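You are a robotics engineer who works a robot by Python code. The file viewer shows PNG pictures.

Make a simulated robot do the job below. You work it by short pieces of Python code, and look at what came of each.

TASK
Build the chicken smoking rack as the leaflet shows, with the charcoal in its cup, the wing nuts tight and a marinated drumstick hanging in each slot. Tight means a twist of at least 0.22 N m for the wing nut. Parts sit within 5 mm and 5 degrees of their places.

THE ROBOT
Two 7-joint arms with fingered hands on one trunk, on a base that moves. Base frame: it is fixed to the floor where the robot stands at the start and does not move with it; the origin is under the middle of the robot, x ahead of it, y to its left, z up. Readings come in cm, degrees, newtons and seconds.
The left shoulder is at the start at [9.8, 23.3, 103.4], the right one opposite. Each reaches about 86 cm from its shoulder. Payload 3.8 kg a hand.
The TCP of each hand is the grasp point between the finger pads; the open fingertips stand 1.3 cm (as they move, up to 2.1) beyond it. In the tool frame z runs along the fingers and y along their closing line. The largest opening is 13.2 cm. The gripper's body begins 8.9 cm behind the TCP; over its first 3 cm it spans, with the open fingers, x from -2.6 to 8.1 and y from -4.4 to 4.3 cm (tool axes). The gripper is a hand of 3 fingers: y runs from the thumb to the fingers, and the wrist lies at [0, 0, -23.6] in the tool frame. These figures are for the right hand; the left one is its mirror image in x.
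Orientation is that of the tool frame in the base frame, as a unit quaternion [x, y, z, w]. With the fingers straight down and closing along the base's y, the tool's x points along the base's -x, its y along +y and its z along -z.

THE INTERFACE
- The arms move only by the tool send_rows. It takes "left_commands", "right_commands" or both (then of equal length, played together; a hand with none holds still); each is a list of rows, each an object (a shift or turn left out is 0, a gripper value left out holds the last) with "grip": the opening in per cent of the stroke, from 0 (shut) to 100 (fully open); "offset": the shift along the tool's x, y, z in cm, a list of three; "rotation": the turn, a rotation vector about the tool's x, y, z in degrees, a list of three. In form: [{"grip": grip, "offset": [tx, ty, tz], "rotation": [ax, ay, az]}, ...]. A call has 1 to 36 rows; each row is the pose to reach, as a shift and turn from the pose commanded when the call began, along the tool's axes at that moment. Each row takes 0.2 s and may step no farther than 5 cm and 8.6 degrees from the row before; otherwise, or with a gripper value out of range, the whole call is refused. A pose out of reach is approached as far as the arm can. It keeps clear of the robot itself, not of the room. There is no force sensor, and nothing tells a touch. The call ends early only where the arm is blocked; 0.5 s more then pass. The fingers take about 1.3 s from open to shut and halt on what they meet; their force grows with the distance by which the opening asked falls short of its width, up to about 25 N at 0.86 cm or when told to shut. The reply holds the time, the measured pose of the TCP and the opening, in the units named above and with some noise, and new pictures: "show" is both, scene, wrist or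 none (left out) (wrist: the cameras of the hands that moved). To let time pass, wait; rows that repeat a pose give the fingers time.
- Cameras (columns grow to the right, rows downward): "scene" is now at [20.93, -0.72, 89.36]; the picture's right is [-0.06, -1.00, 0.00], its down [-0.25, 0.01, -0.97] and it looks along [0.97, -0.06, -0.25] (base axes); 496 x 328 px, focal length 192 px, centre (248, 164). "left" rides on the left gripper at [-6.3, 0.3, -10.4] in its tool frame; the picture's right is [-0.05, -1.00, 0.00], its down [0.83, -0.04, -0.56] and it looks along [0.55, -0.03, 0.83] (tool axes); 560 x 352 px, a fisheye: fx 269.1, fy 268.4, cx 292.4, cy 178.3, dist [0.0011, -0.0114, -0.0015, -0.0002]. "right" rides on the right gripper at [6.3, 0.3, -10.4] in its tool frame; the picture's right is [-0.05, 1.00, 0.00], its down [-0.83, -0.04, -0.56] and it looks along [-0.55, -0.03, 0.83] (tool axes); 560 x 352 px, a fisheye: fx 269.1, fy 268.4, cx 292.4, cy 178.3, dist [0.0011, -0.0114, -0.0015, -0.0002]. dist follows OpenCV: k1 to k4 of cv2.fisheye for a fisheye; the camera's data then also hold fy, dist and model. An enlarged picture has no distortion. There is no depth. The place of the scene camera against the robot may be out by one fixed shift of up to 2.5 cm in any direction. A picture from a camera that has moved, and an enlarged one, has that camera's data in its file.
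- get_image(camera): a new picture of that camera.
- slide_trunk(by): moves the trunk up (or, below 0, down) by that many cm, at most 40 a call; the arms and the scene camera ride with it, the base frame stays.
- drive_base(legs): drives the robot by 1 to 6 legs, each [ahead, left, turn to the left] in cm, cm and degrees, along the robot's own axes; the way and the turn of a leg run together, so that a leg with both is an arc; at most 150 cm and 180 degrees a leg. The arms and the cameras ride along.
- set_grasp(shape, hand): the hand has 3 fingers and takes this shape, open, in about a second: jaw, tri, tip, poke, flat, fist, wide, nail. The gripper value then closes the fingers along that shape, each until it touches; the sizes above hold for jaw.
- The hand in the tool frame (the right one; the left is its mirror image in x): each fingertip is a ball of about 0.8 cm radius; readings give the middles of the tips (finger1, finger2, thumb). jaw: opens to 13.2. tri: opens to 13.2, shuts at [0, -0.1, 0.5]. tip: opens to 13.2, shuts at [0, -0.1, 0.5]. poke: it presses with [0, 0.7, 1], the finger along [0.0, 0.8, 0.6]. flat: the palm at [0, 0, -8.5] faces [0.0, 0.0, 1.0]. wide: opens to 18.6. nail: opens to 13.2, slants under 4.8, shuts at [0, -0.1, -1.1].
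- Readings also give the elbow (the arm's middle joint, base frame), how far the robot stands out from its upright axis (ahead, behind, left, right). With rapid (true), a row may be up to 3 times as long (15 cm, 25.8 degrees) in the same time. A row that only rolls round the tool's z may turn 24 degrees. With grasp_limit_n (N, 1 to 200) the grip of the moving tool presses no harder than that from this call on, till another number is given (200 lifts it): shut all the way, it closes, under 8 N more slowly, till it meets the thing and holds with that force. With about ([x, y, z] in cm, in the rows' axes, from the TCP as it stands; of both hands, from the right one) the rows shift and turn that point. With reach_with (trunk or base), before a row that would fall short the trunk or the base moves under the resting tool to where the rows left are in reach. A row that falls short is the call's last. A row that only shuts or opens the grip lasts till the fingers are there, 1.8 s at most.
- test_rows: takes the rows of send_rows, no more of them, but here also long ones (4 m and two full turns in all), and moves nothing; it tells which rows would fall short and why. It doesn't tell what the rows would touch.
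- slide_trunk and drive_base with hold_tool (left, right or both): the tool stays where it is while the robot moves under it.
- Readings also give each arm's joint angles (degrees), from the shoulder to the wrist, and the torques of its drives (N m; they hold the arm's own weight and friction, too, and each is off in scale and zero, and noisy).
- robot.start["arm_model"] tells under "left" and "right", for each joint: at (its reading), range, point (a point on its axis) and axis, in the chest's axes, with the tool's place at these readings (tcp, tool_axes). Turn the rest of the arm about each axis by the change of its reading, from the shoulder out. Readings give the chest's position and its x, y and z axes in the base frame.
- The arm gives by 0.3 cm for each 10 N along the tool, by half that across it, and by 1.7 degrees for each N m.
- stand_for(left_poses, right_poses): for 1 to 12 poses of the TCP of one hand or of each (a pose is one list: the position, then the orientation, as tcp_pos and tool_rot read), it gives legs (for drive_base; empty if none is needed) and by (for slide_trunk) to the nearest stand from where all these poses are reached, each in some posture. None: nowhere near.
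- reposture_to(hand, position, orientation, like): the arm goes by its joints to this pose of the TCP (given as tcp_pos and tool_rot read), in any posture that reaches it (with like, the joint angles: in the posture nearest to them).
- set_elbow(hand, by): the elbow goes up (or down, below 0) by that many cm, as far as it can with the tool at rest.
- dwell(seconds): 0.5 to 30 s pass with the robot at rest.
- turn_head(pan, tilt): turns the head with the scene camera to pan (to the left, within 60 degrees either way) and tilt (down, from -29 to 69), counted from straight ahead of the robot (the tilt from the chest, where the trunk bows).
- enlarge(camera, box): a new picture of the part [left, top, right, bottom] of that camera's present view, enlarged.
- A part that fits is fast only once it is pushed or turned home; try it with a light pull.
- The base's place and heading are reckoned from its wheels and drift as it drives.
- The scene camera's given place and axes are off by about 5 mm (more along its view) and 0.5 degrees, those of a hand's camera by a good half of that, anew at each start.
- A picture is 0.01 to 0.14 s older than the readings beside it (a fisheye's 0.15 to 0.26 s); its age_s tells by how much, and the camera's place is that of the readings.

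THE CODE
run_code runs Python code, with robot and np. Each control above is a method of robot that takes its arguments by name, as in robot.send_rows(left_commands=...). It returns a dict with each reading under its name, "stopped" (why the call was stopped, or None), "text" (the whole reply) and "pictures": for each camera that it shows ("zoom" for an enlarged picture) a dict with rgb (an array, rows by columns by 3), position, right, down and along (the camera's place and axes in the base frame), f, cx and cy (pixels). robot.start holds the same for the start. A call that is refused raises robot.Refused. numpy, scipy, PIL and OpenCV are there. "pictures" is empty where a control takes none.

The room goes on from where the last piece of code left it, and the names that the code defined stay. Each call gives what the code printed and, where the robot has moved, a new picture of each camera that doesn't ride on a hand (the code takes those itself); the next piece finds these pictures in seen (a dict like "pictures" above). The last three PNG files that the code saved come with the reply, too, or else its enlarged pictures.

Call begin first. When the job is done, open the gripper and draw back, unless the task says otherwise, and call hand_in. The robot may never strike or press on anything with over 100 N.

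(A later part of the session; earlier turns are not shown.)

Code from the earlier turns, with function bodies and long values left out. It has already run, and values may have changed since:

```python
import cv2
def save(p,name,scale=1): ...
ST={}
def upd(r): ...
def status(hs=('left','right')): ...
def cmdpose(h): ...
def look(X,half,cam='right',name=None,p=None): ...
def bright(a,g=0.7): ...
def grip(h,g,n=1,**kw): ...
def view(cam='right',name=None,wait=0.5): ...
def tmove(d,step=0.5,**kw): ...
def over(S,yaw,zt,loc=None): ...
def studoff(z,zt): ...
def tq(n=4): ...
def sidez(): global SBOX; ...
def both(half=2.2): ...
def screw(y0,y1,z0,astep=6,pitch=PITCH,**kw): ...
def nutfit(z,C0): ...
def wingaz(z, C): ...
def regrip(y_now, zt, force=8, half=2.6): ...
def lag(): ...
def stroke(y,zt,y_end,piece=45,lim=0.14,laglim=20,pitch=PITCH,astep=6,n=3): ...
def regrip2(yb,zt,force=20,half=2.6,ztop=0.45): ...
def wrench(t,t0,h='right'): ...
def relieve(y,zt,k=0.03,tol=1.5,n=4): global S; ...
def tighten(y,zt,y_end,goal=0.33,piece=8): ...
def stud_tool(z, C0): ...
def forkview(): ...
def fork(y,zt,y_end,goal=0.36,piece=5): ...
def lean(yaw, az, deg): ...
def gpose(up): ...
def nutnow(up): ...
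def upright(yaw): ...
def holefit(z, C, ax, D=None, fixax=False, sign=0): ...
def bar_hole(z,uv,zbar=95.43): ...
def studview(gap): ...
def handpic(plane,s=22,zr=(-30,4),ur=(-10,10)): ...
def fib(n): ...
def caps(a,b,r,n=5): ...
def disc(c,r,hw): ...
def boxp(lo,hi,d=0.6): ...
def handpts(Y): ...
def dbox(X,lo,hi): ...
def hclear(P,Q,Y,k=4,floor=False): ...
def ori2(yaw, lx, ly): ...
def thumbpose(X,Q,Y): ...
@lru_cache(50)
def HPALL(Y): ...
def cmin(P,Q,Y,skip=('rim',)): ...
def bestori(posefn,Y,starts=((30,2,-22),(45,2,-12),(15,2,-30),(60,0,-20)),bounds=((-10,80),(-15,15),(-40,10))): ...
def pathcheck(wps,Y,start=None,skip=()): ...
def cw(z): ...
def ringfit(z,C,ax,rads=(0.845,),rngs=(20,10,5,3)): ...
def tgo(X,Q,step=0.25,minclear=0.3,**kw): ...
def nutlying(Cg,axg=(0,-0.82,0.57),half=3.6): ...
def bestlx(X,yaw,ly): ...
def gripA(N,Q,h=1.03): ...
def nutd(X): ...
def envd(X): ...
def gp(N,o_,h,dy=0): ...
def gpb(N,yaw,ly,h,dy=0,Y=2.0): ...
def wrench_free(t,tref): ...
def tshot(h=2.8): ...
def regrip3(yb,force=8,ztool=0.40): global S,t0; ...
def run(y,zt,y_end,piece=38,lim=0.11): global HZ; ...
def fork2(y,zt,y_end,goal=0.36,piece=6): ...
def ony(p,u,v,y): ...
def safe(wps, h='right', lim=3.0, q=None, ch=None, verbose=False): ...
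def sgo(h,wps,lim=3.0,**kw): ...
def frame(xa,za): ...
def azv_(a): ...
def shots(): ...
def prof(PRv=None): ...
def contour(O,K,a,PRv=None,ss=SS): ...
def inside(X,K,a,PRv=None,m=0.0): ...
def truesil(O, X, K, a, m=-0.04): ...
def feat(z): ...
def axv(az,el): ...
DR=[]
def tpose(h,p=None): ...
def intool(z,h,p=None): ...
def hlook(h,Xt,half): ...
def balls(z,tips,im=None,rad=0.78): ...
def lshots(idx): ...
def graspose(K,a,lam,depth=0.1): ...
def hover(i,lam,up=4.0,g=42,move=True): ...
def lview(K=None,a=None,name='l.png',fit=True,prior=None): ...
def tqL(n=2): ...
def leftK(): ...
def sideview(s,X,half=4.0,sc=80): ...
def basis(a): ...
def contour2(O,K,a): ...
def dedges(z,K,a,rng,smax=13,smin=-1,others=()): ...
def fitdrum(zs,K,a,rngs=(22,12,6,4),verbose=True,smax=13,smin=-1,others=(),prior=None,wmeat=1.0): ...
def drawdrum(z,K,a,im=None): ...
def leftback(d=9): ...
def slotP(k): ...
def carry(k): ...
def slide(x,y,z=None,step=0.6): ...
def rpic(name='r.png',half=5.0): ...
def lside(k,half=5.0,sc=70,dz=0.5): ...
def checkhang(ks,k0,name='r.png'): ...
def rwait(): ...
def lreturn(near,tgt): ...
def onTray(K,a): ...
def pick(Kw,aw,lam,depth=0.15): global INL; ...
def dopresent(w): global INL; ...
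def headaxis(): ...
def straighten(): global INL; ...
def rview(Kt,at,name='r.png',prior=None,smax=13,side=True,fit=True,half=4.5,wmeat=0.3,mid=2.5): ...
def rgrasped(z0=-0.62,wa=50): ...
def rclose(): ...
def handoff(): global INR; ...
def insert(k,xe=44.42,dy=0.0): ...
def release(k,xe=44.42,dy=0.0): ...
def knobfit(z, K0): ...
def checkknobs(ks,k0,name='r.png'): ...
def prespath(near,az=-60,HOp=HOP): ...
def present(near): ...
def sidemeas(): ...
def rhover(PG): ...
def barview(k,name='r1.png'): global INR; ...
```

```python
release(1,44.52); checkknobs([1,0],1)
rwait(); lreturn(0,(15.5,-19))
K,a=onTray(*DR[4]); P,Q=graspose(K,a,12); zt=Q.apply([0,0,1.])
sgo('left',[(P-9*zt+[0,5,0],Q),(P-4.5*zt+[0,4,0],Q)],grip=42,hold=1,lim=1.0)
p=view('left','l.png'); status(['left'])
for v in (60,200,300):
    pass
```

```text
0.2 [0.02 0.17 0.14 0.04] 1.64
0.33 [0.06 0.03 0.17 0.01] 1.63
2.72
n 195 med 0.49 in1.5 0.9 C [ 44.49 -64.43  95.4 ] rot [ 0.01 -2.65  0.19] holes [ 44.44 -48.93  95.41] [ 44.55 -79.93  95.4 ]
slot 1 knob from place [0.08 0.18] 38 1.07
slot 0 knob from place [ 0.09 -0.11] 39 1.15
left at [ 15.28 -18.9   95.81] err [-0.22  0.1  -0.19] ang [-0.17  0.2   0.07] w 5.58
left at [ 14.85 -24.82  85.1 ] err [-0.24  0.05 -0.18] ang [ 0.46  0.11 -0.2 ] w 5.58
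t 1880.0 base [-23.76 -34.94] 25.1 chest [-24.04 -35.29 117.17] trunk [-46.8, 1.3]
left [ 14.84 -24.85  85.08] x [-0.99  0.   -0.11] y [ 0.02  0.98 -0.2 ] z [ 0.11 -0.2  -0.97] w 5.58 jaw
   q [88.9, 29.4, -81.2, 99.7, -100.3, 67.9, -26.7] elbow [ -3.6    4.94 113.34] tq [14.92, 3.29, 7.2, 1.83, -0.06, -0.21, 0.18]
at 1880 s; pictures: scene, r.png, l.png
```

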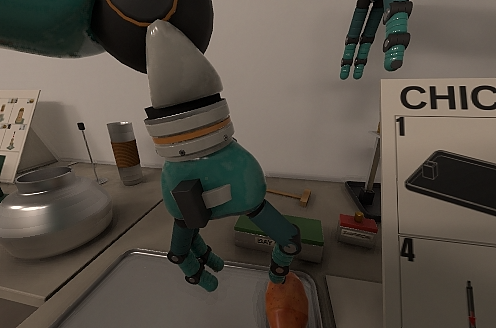

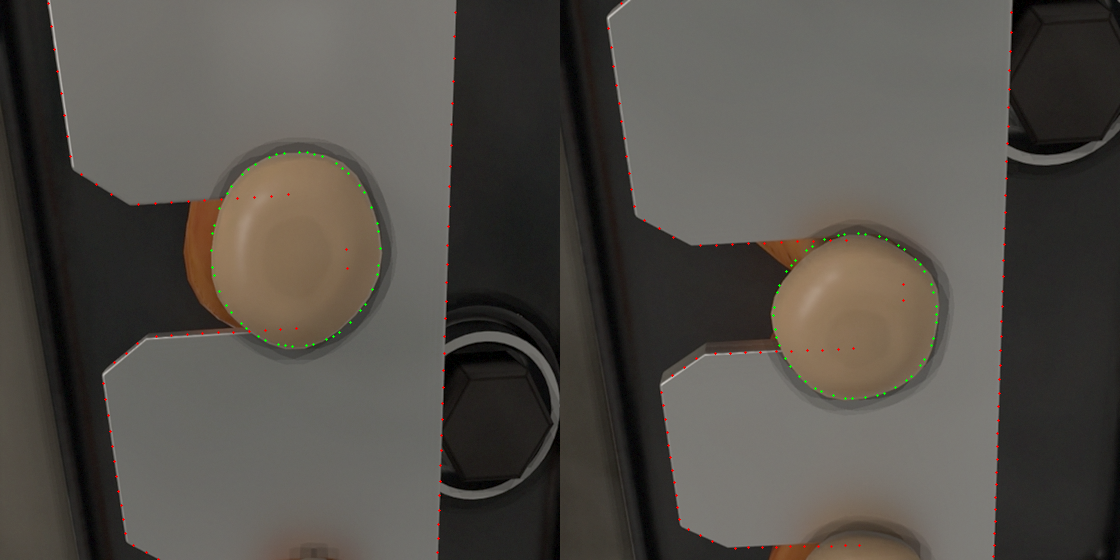

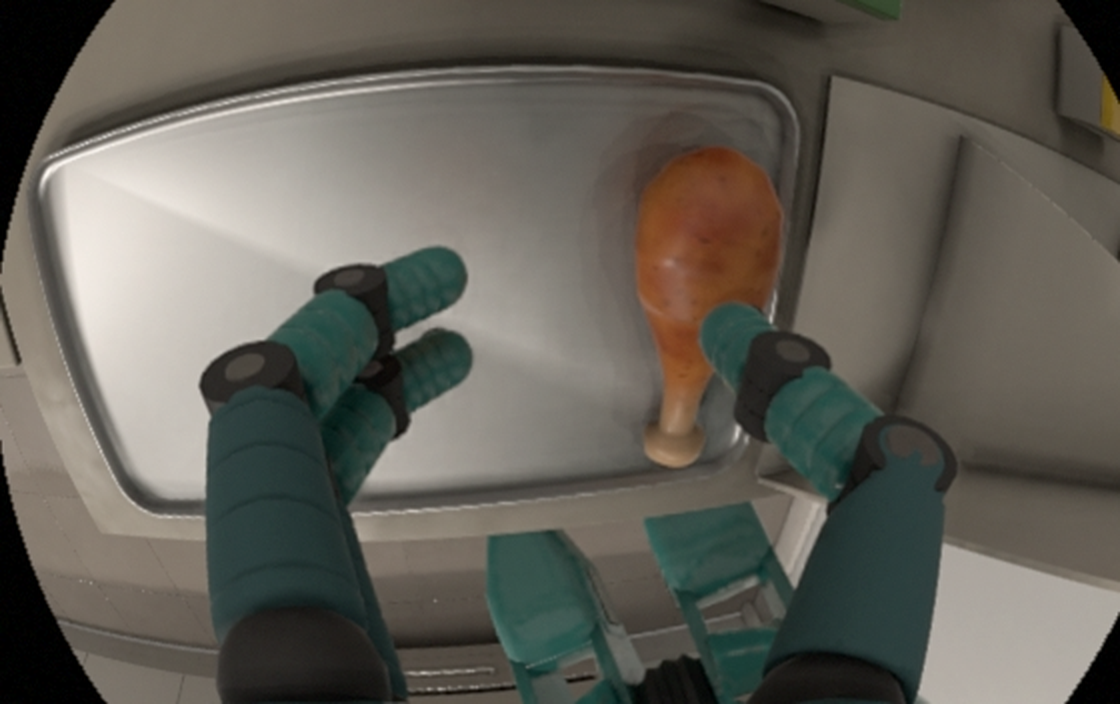

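```python
sgo('left',[(P-4.5*zt,Q),(P-4*zt,Q)],step=1,hold=1,lim=0.5)
Kw,aw=hover(4,12,move=False)
```

```text
left at [ 14.91 -28.77  84.51] err [-0.24  0.21 -0.28] ang [ 0.46  0.11 -0.2 ] w 5.58
n 180 med 0.93 mean -0.38 K [ 9.1  -0.25  4.34] a [-1.    0.01  0.  ] meat [-0.1  -0.19  4.35]
in commanded terms: meat [ 15.71 -30.07  80.61] a [0.99 0.01 0.11] shift [ 0.05 -0.18  0.06]
at 1882 s; pictures: scene, l.png
```

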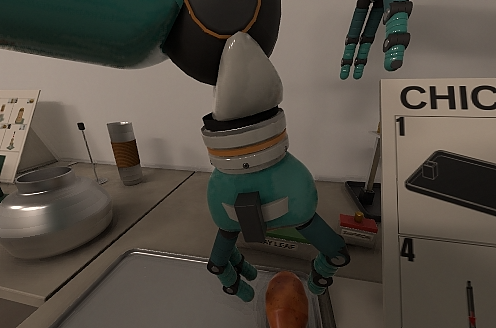

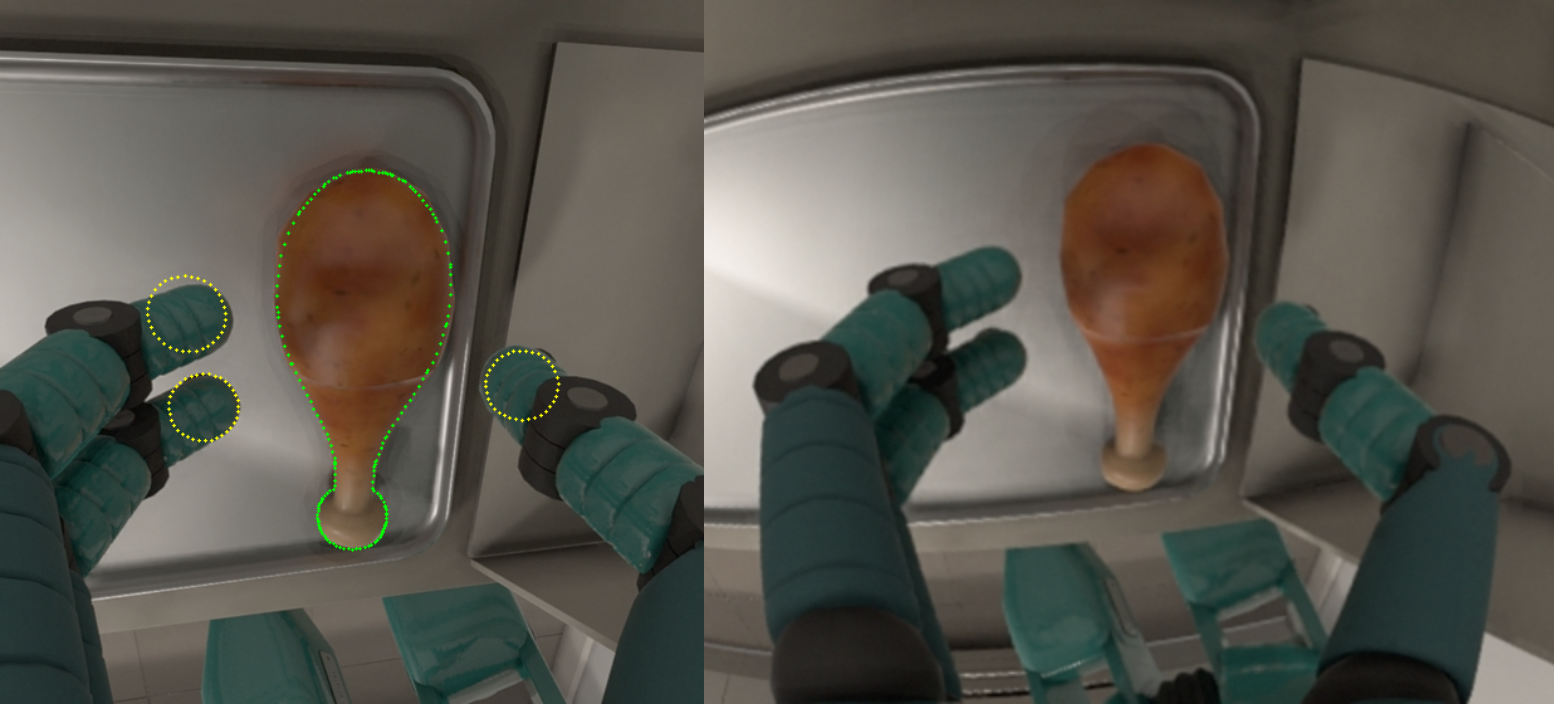

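```python
pick(Kw,aw,12,0.12)
```

```text
left at [ 15.12 -29.29  83.01] err [-0.24  0.18 -0.37] ang [ 0.43 -0.26  0.06] w 5.58
force [ 0.06 -0.15 -0.33  0.01]
n 180 med 0.96 mean 0.0 K [9.16 0.05 0.34] a [-1.  0.  0.] meat [-0.04  0.06  0.38]
w 4.19
4.03 [[-1.21, 2.83, 0.49], [1.21, 2.68, 0.57], [0.06, -2.9, 0.39]]
left at [ 15.24 -29.4   82.68] err [-0.17  0.18 -0.21] ang [0.16 0.24 0.04] w 4.02
n 185 med 0.55 mean 0.16 K [9.23 0.06 0.58] a [-1.    0.01 -0.  ] meat [0.03 0.12 0.54]
4.02
at 1891 s; pictures: scene, l0.png, l.png
```

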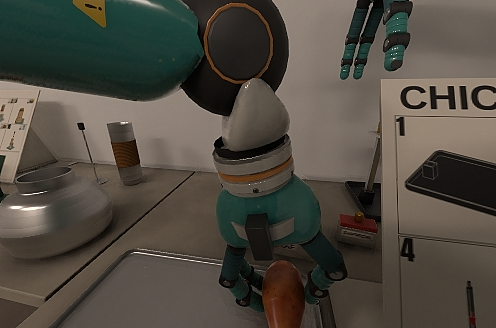

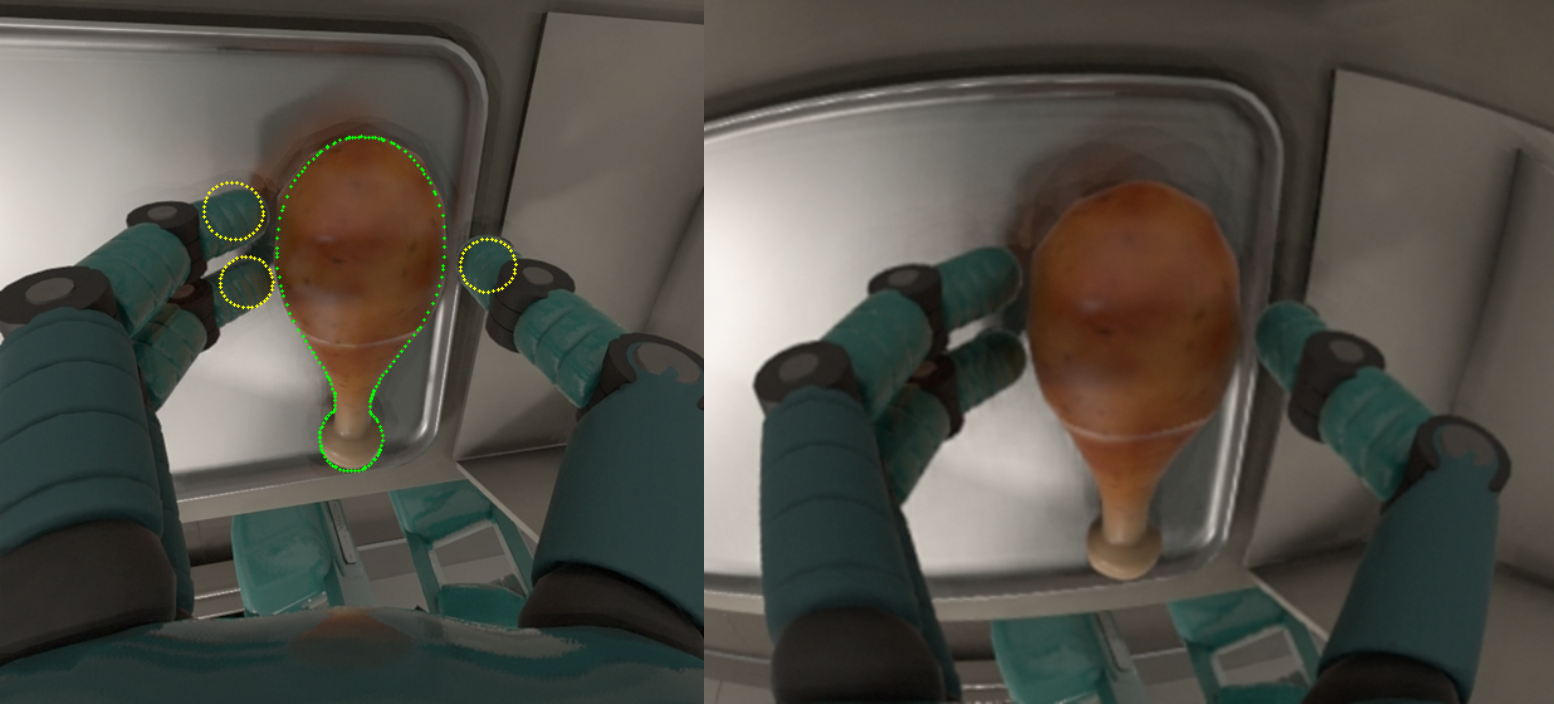

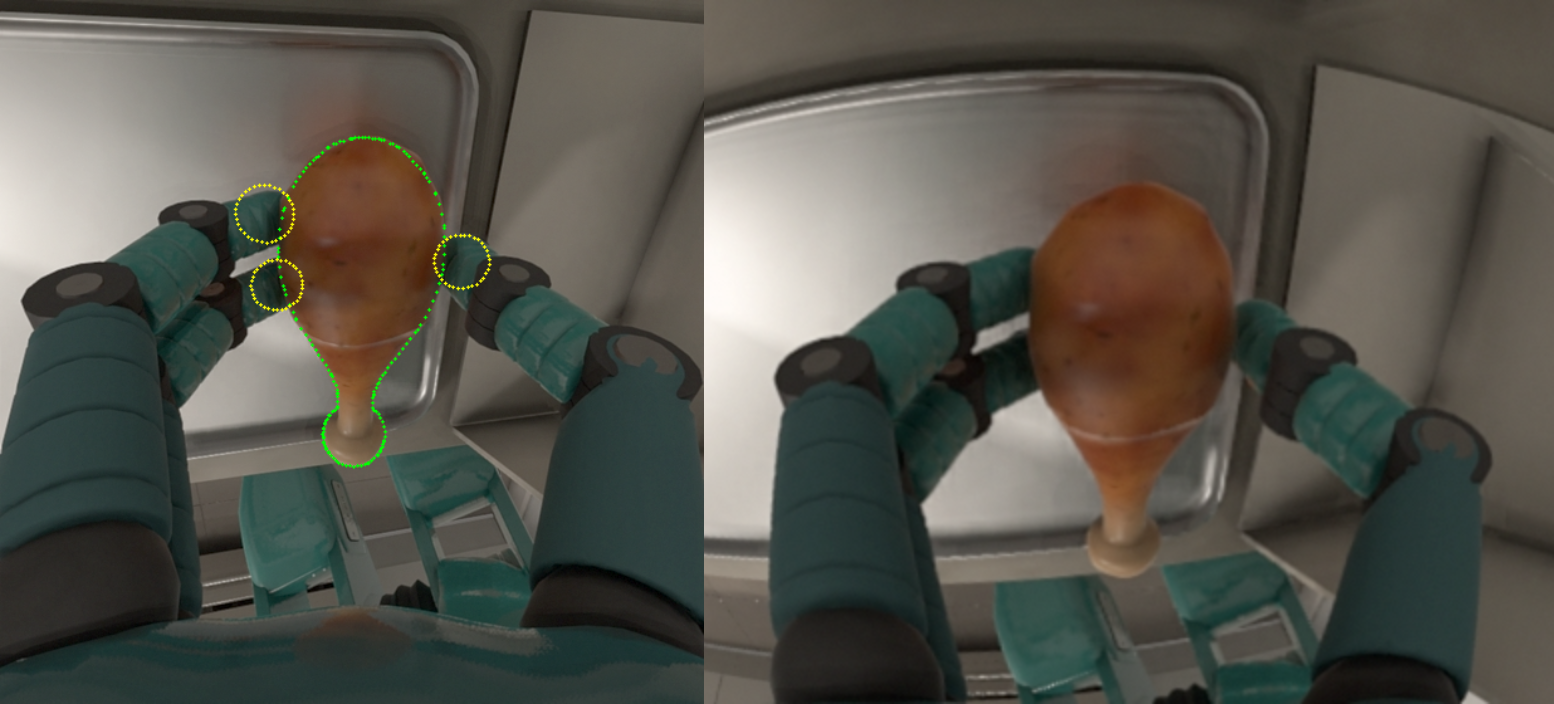

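```python
P,Q=cmdpose('left'); sgo('left',[(P+[0,6,1],Q)],step=1.5,hold=1,lim=0.5); upd(robot.dwell(seconds=1)); print(ST['left_grip_width'])
INL=lview(name='l0.png'); assert (INL[0]+9.2*INL[1])[2]<0.8 and ST['left_grip_width']>3.85
dopresent(present(1))
```

```text
left at [ 15.33 -23.38  83.64] err [-0.08  0.2  -0.25] ang [0.16 0.24 0.04] w 4.02
4.02
n 172 med 0.91 mean 0.18 K [9.23 0.07 0.52] a [-1.    0.01  0.01] meat [0.03 0.11 0.58]
tilt fix [ 0.14 -0.24  0.  ]
every row is in reach
left fingertips at the last pose, as n
left at [ 15.08 -10.01  94.74] err [-0.33 -0.01 -0.26] ang [ 0.19  0.15 -0.01] w 4.01
left at [ 17.8  -13.27  95.33] err [-0.26 -0.02 -0.17] ang [-0.06  0.05 -0.16] w 4.01
[89.1, 51.3, -73.5, 117.1, -113.2, 66.6, 4.1] [-10.84  13.89 118.19] 4.01
[72.1, 51.7, -62.9, 119.2, -127.5, 49.6, 33.6] [-14.23  15.08 110.77] 4.02
left at [ 23.16 -19.61  96.28] err [-0.19  0.14 -0.22] ang [0.35 0.   0.05] w 3.99
[59.4, 46.5, -55.8, 108.0, -107.3, 24.7, 37.1] [-16.27  13.73 104.1 ] 3.99
[50.0, 26.9, -39.9, 82.6, -52.6, 40.5, 9.3] [-14.58   5.8   95.96] 3.98
n 174 med 0.91 mean 0.14 K [9.19 0.03 0.54] a [-1.    0.01 -0.02] meat [-0.01  0.15  0.39]
knob [ 26.05 -23.46 106.06] [-0.02  0.01 -1.  ]
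at 1904 s; pictures: scene, l0.png, l.png, s.png
```

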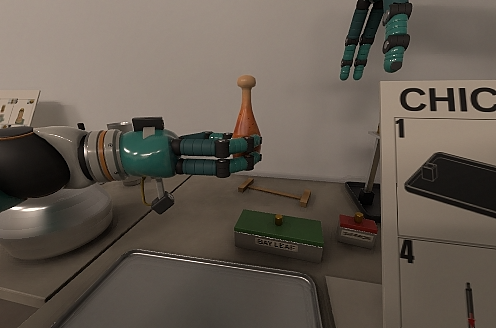

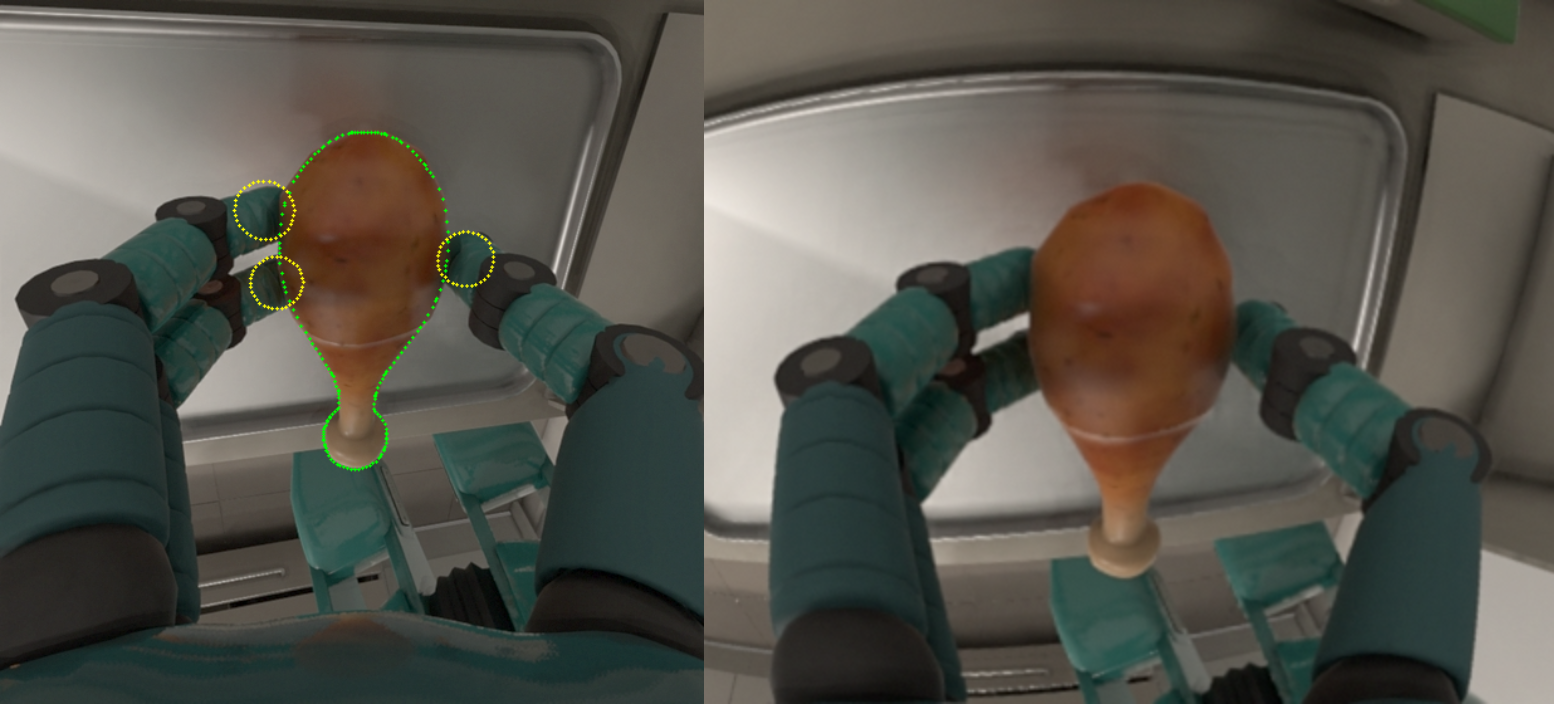

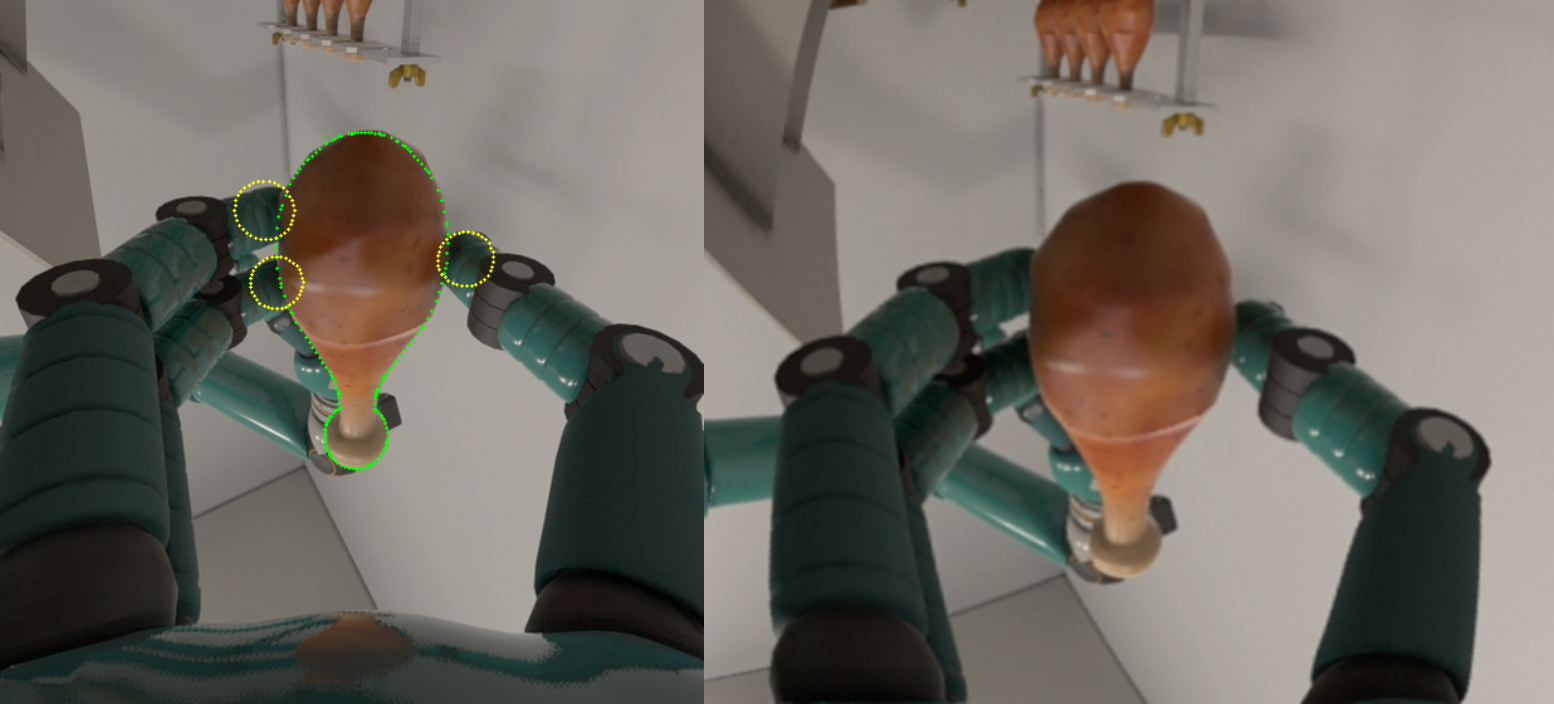

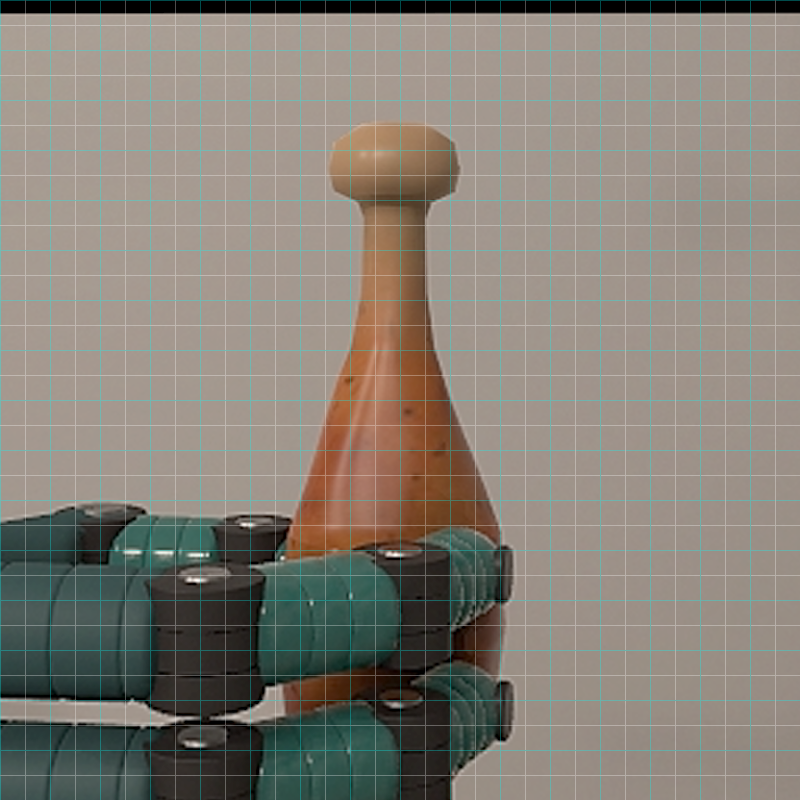

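```python
Kt,at=rhover((25.75,-23.2,105.2))
```

```text
n 71 med 1.26 mean -1.08 K [0.05 0.11 2.46] a [-0.01 -0.    1.  ] meat [-0.08  0.08 11.66]
knob top 272 centre 370.0 nails [(np.float64(288.0), np.int32(108), np.int32(146)), (np.float64(539.0), np.int32(194), np.int32(90)), (np.float64(322.5), np.int32(201), np.int32(87))]
at 1907 s; pictures: scene, r.png
```

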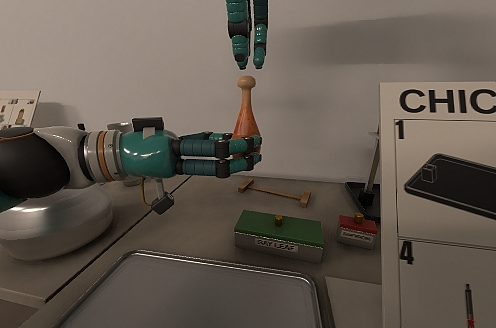

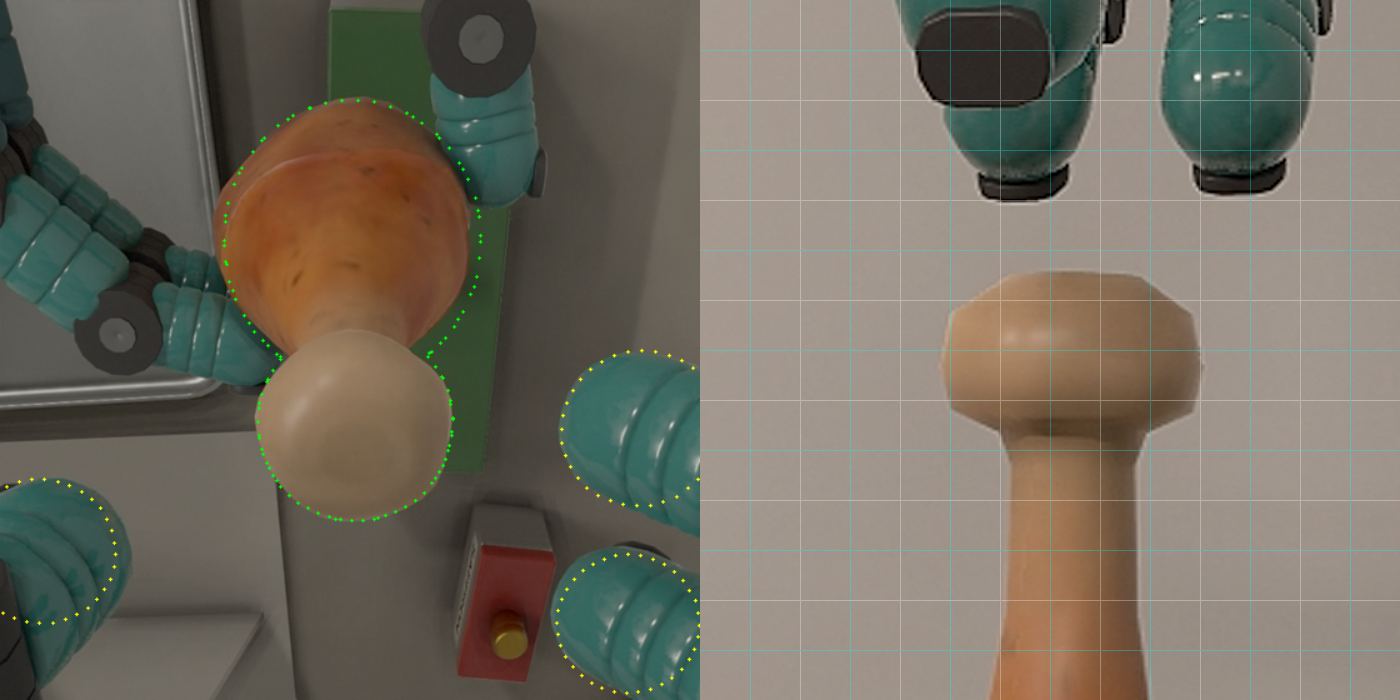

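```python
tmove([0.0,0.02,0.6]); tmove([0,0,2.5],step=0.7); upd(robot.dwell(seconds=0.5))
Kt,at=rclose()
```

```text
w 1.78
1.77 [[1.18, 1.43, 0.53], [-1.24, 1.81, 0.52], [0.03, -1.63, 0.39]] 3.96
n 85 med 1.2 mean 0.26 K [-0.12  0.27 -0.61] a [-0.01 -0.04  1.  ] meat [-0.17 -0.1   8.58]
at 1913 s; pictures: scene, r.png
```

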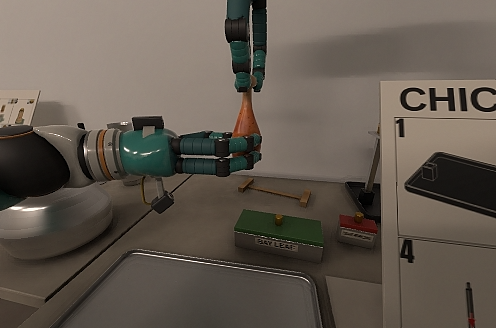

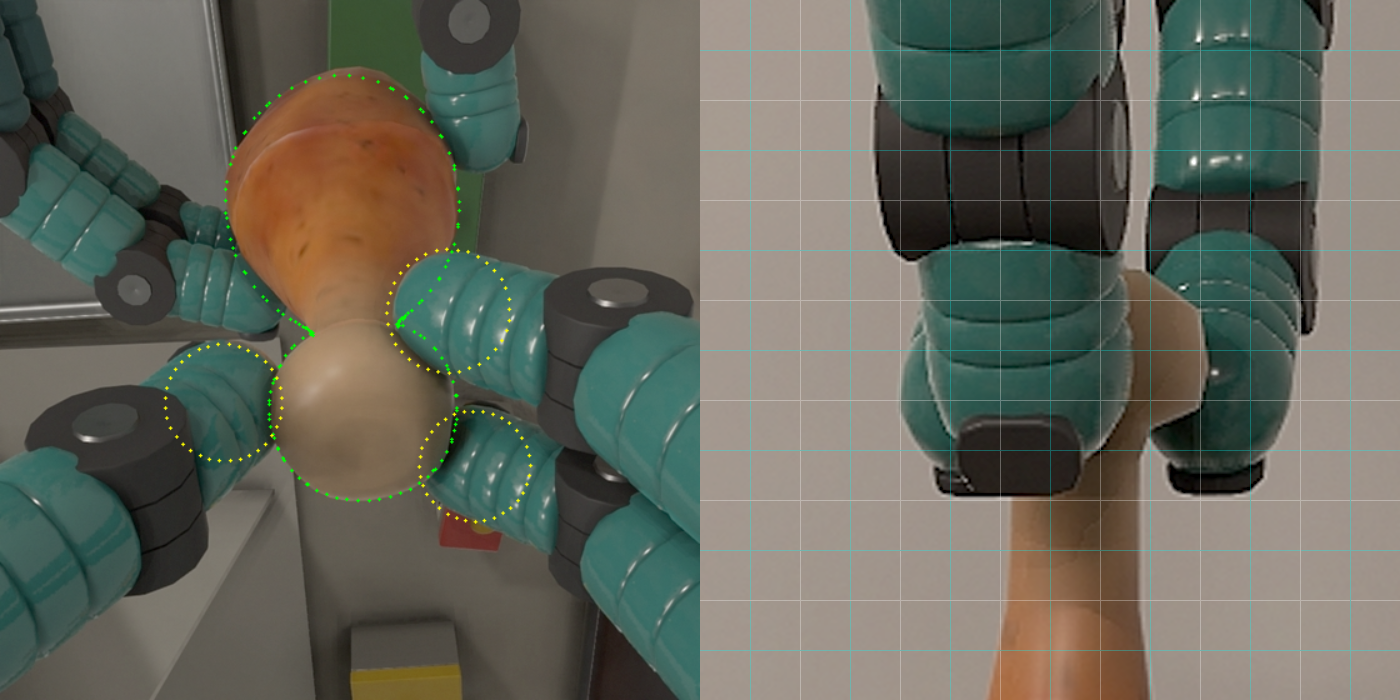

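```python
grip('right',25); tmove([-0.14,0.03,0]); Kt,at=rclose()
```

```text
w 1.63
1.63 [[1.26, 1.58, 0.49], [-1.19, 1.69, 0.52], [0.07, -1.72, 0.42]] 3.94
n 90 med 1.22 mean 0.49 K [ 0.    0.22 -0.6 ] a [-0.01 -0.04  1.  ] meat [-0.08 -0.11  8.59]
at 1917 s; pictures: scene, r.png
```

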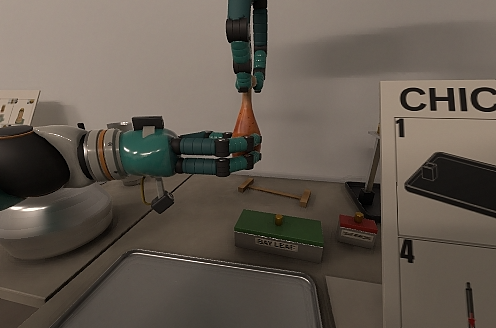

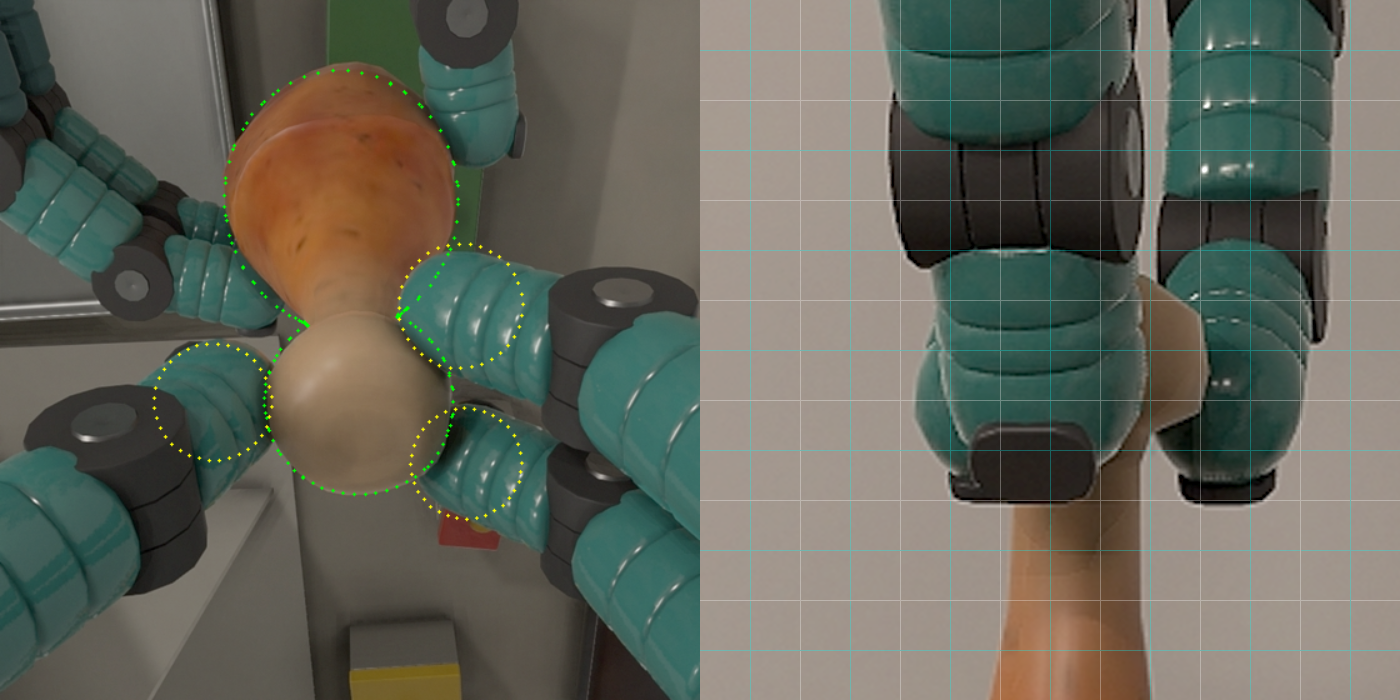

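```python
handoff(); carry(2); print(ST['right_grip_width'],ST['right_fingertips'])
Sm,neck=barview(2)
```

```text
left 8.25
1.64 [[1.26, 1.58, 0.49], [-1.19, 1.69, 0.52], [0.07, -1.72, 0.42]]
left at [ 21.15 -15.14  96.83] err [-0.35  0.07 -0.17] ang [ 0.18  0.06 -0.02] w 8.3
n 98 med 1.42 mean 0.27 K [-0.04  0.24 -0.6 ] a [-0.01 -0.04  1.  ] meat [-0.13 -0.13  8.59]
1.71 [[1.22, 1.5, 0.41], [-1.19, 1.69, 0.52], [0.07, -1.72, 0.42]]
n 89 med 1.27 mean 0.27 K [-0.08  0.19 -0.59] a [-0.02 -0.03  1.  ] meat [-0.29 -0.08  8.6 ]
slot [ 44.44 -53.25  95.4 ] neck [ 39.32 -53.4   96.04] tcp [ 39.2  -53.25  98.3 ]
at 1928 s; pictures: scene, r.png, r0.png, r1.png
```

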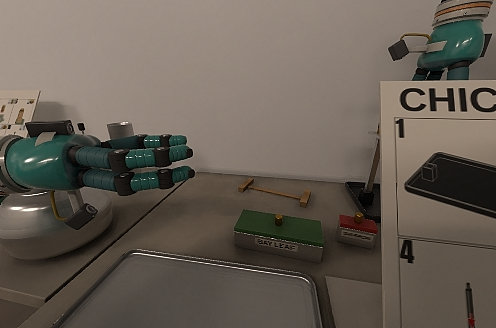

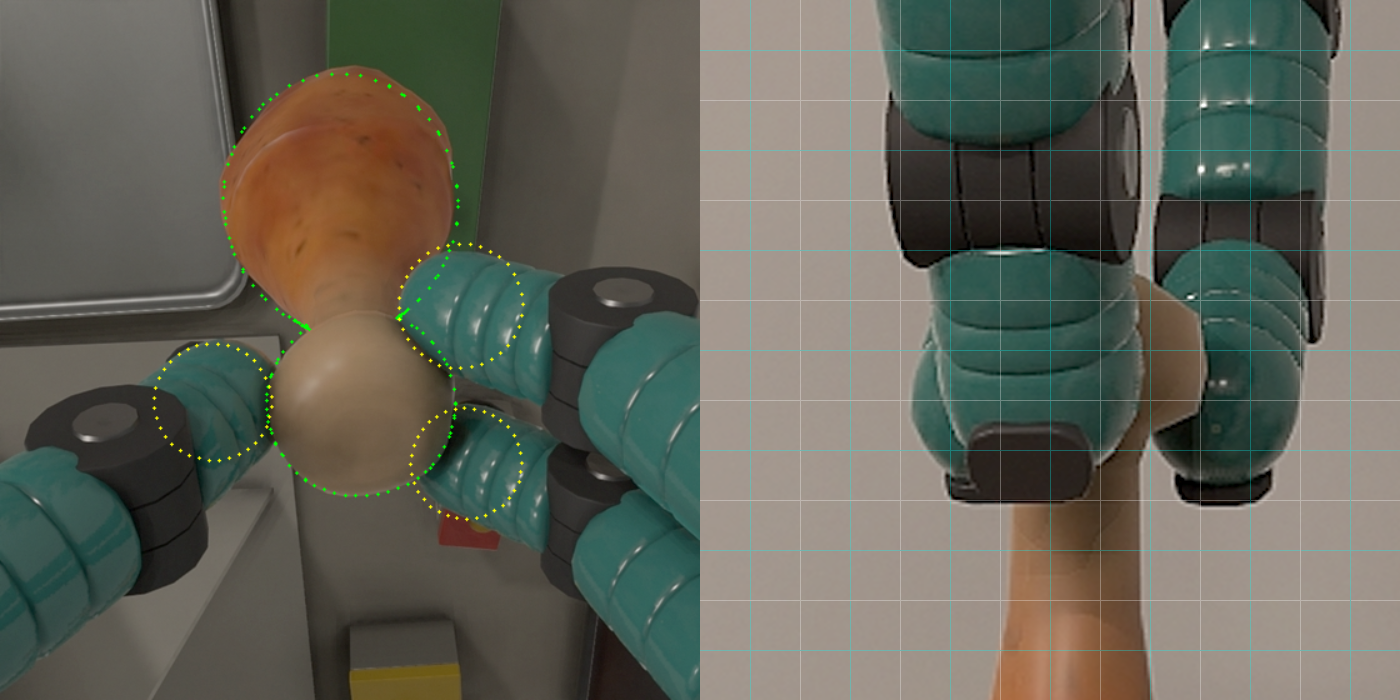

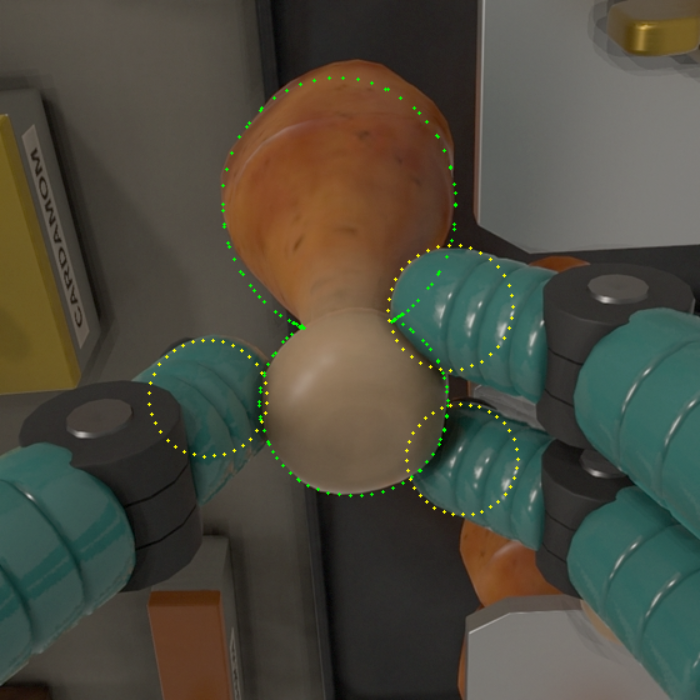

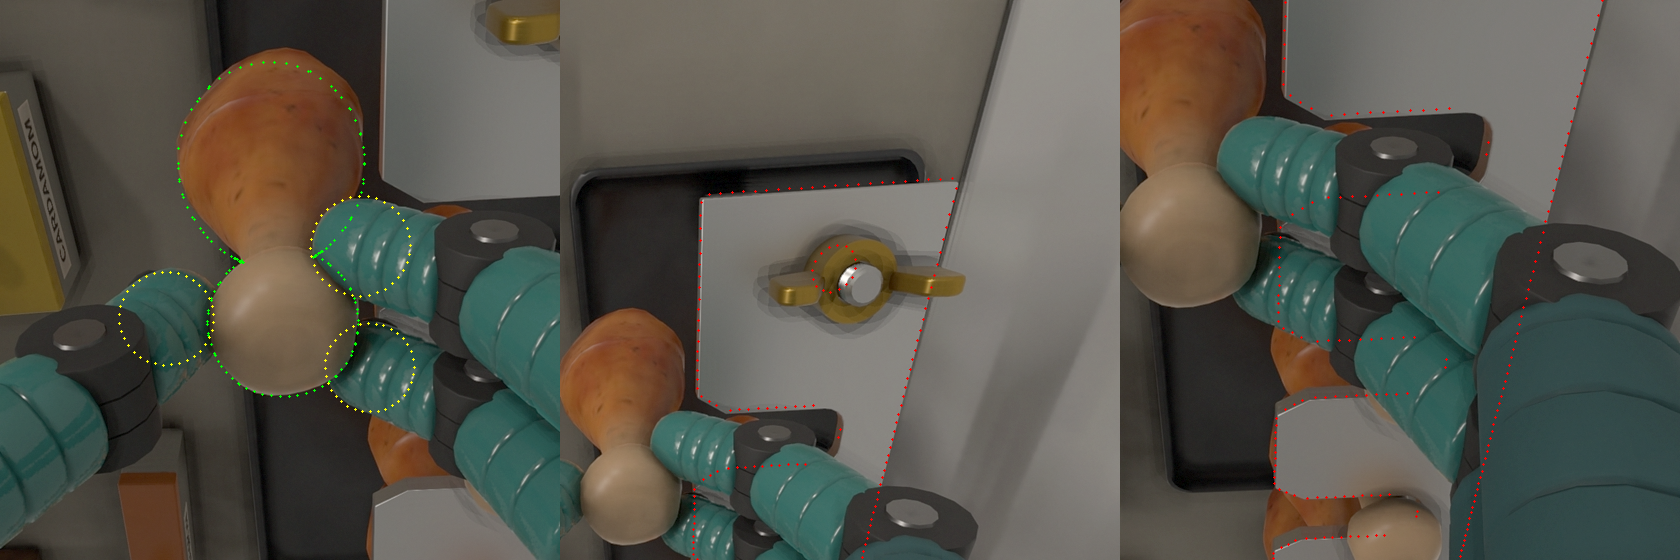

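```python
yk=insert(2,44.40)
```

```text
1.71 1.71 [[1.22, 1.5, 0.41], [-1.19, 1.69, 0.52], [0.07, -1.72, 0.42]]
at 1934 s; pictures: scene, r.png
```

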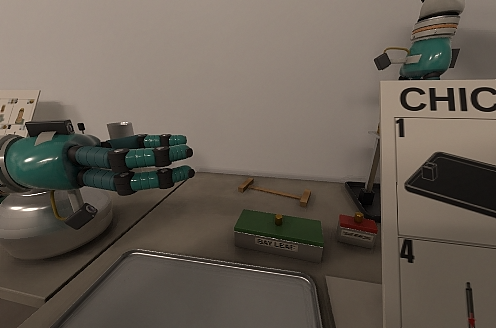

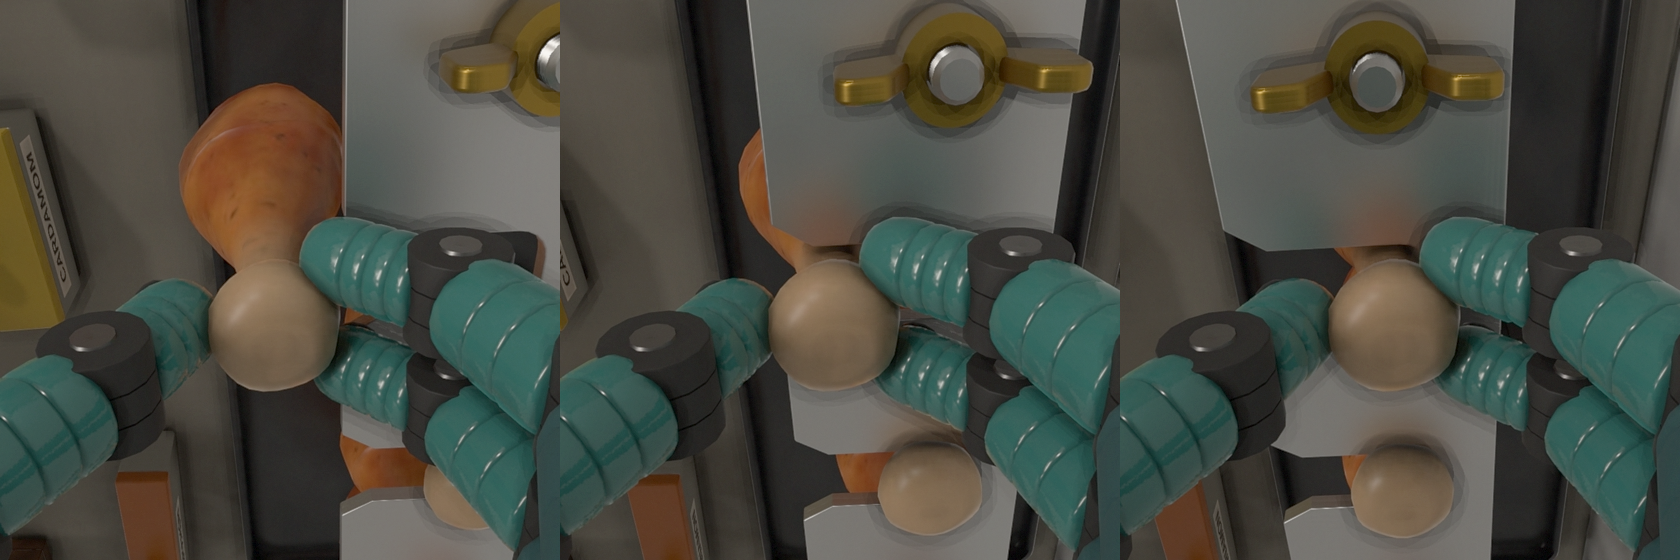

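```python
release(2,44.40); checkknobs([2,1],2)
view('left'); z=look((44.5,-62,90),16,cam='left'); save(cv2.resize(bright(z['rgb'],0.75)[::-1,::-1],None,fx=1.8,fy=1.8),'l.png')
```

```text
right at [ 44.7  -53.15  97.1 ] err [0.3 0.1 0. ] ang [-0.07 -0.15  0.26] w 1.71
0.2 [ 0.15 -0.21 -0.18  0.  ] 1.71
0.33 [ 0.06 -0.29  0.56 -0.03] 1.68
2.86
n 189 med 0.3 in1.5 0.94 C [ 44.48 -64.51  95.29] rot [ 0.23 -1.2   0.21] holes [ 44.42 -49.01  95.36] [ 44.54 -80.01  95.23]
slot 2 knob from place [ 0.11 -0.08] 38 1.16
slot 1 knob from place [0.05 0.21] 38 0.78
at 1945 s; pictures: scene, r.png, l.png
```

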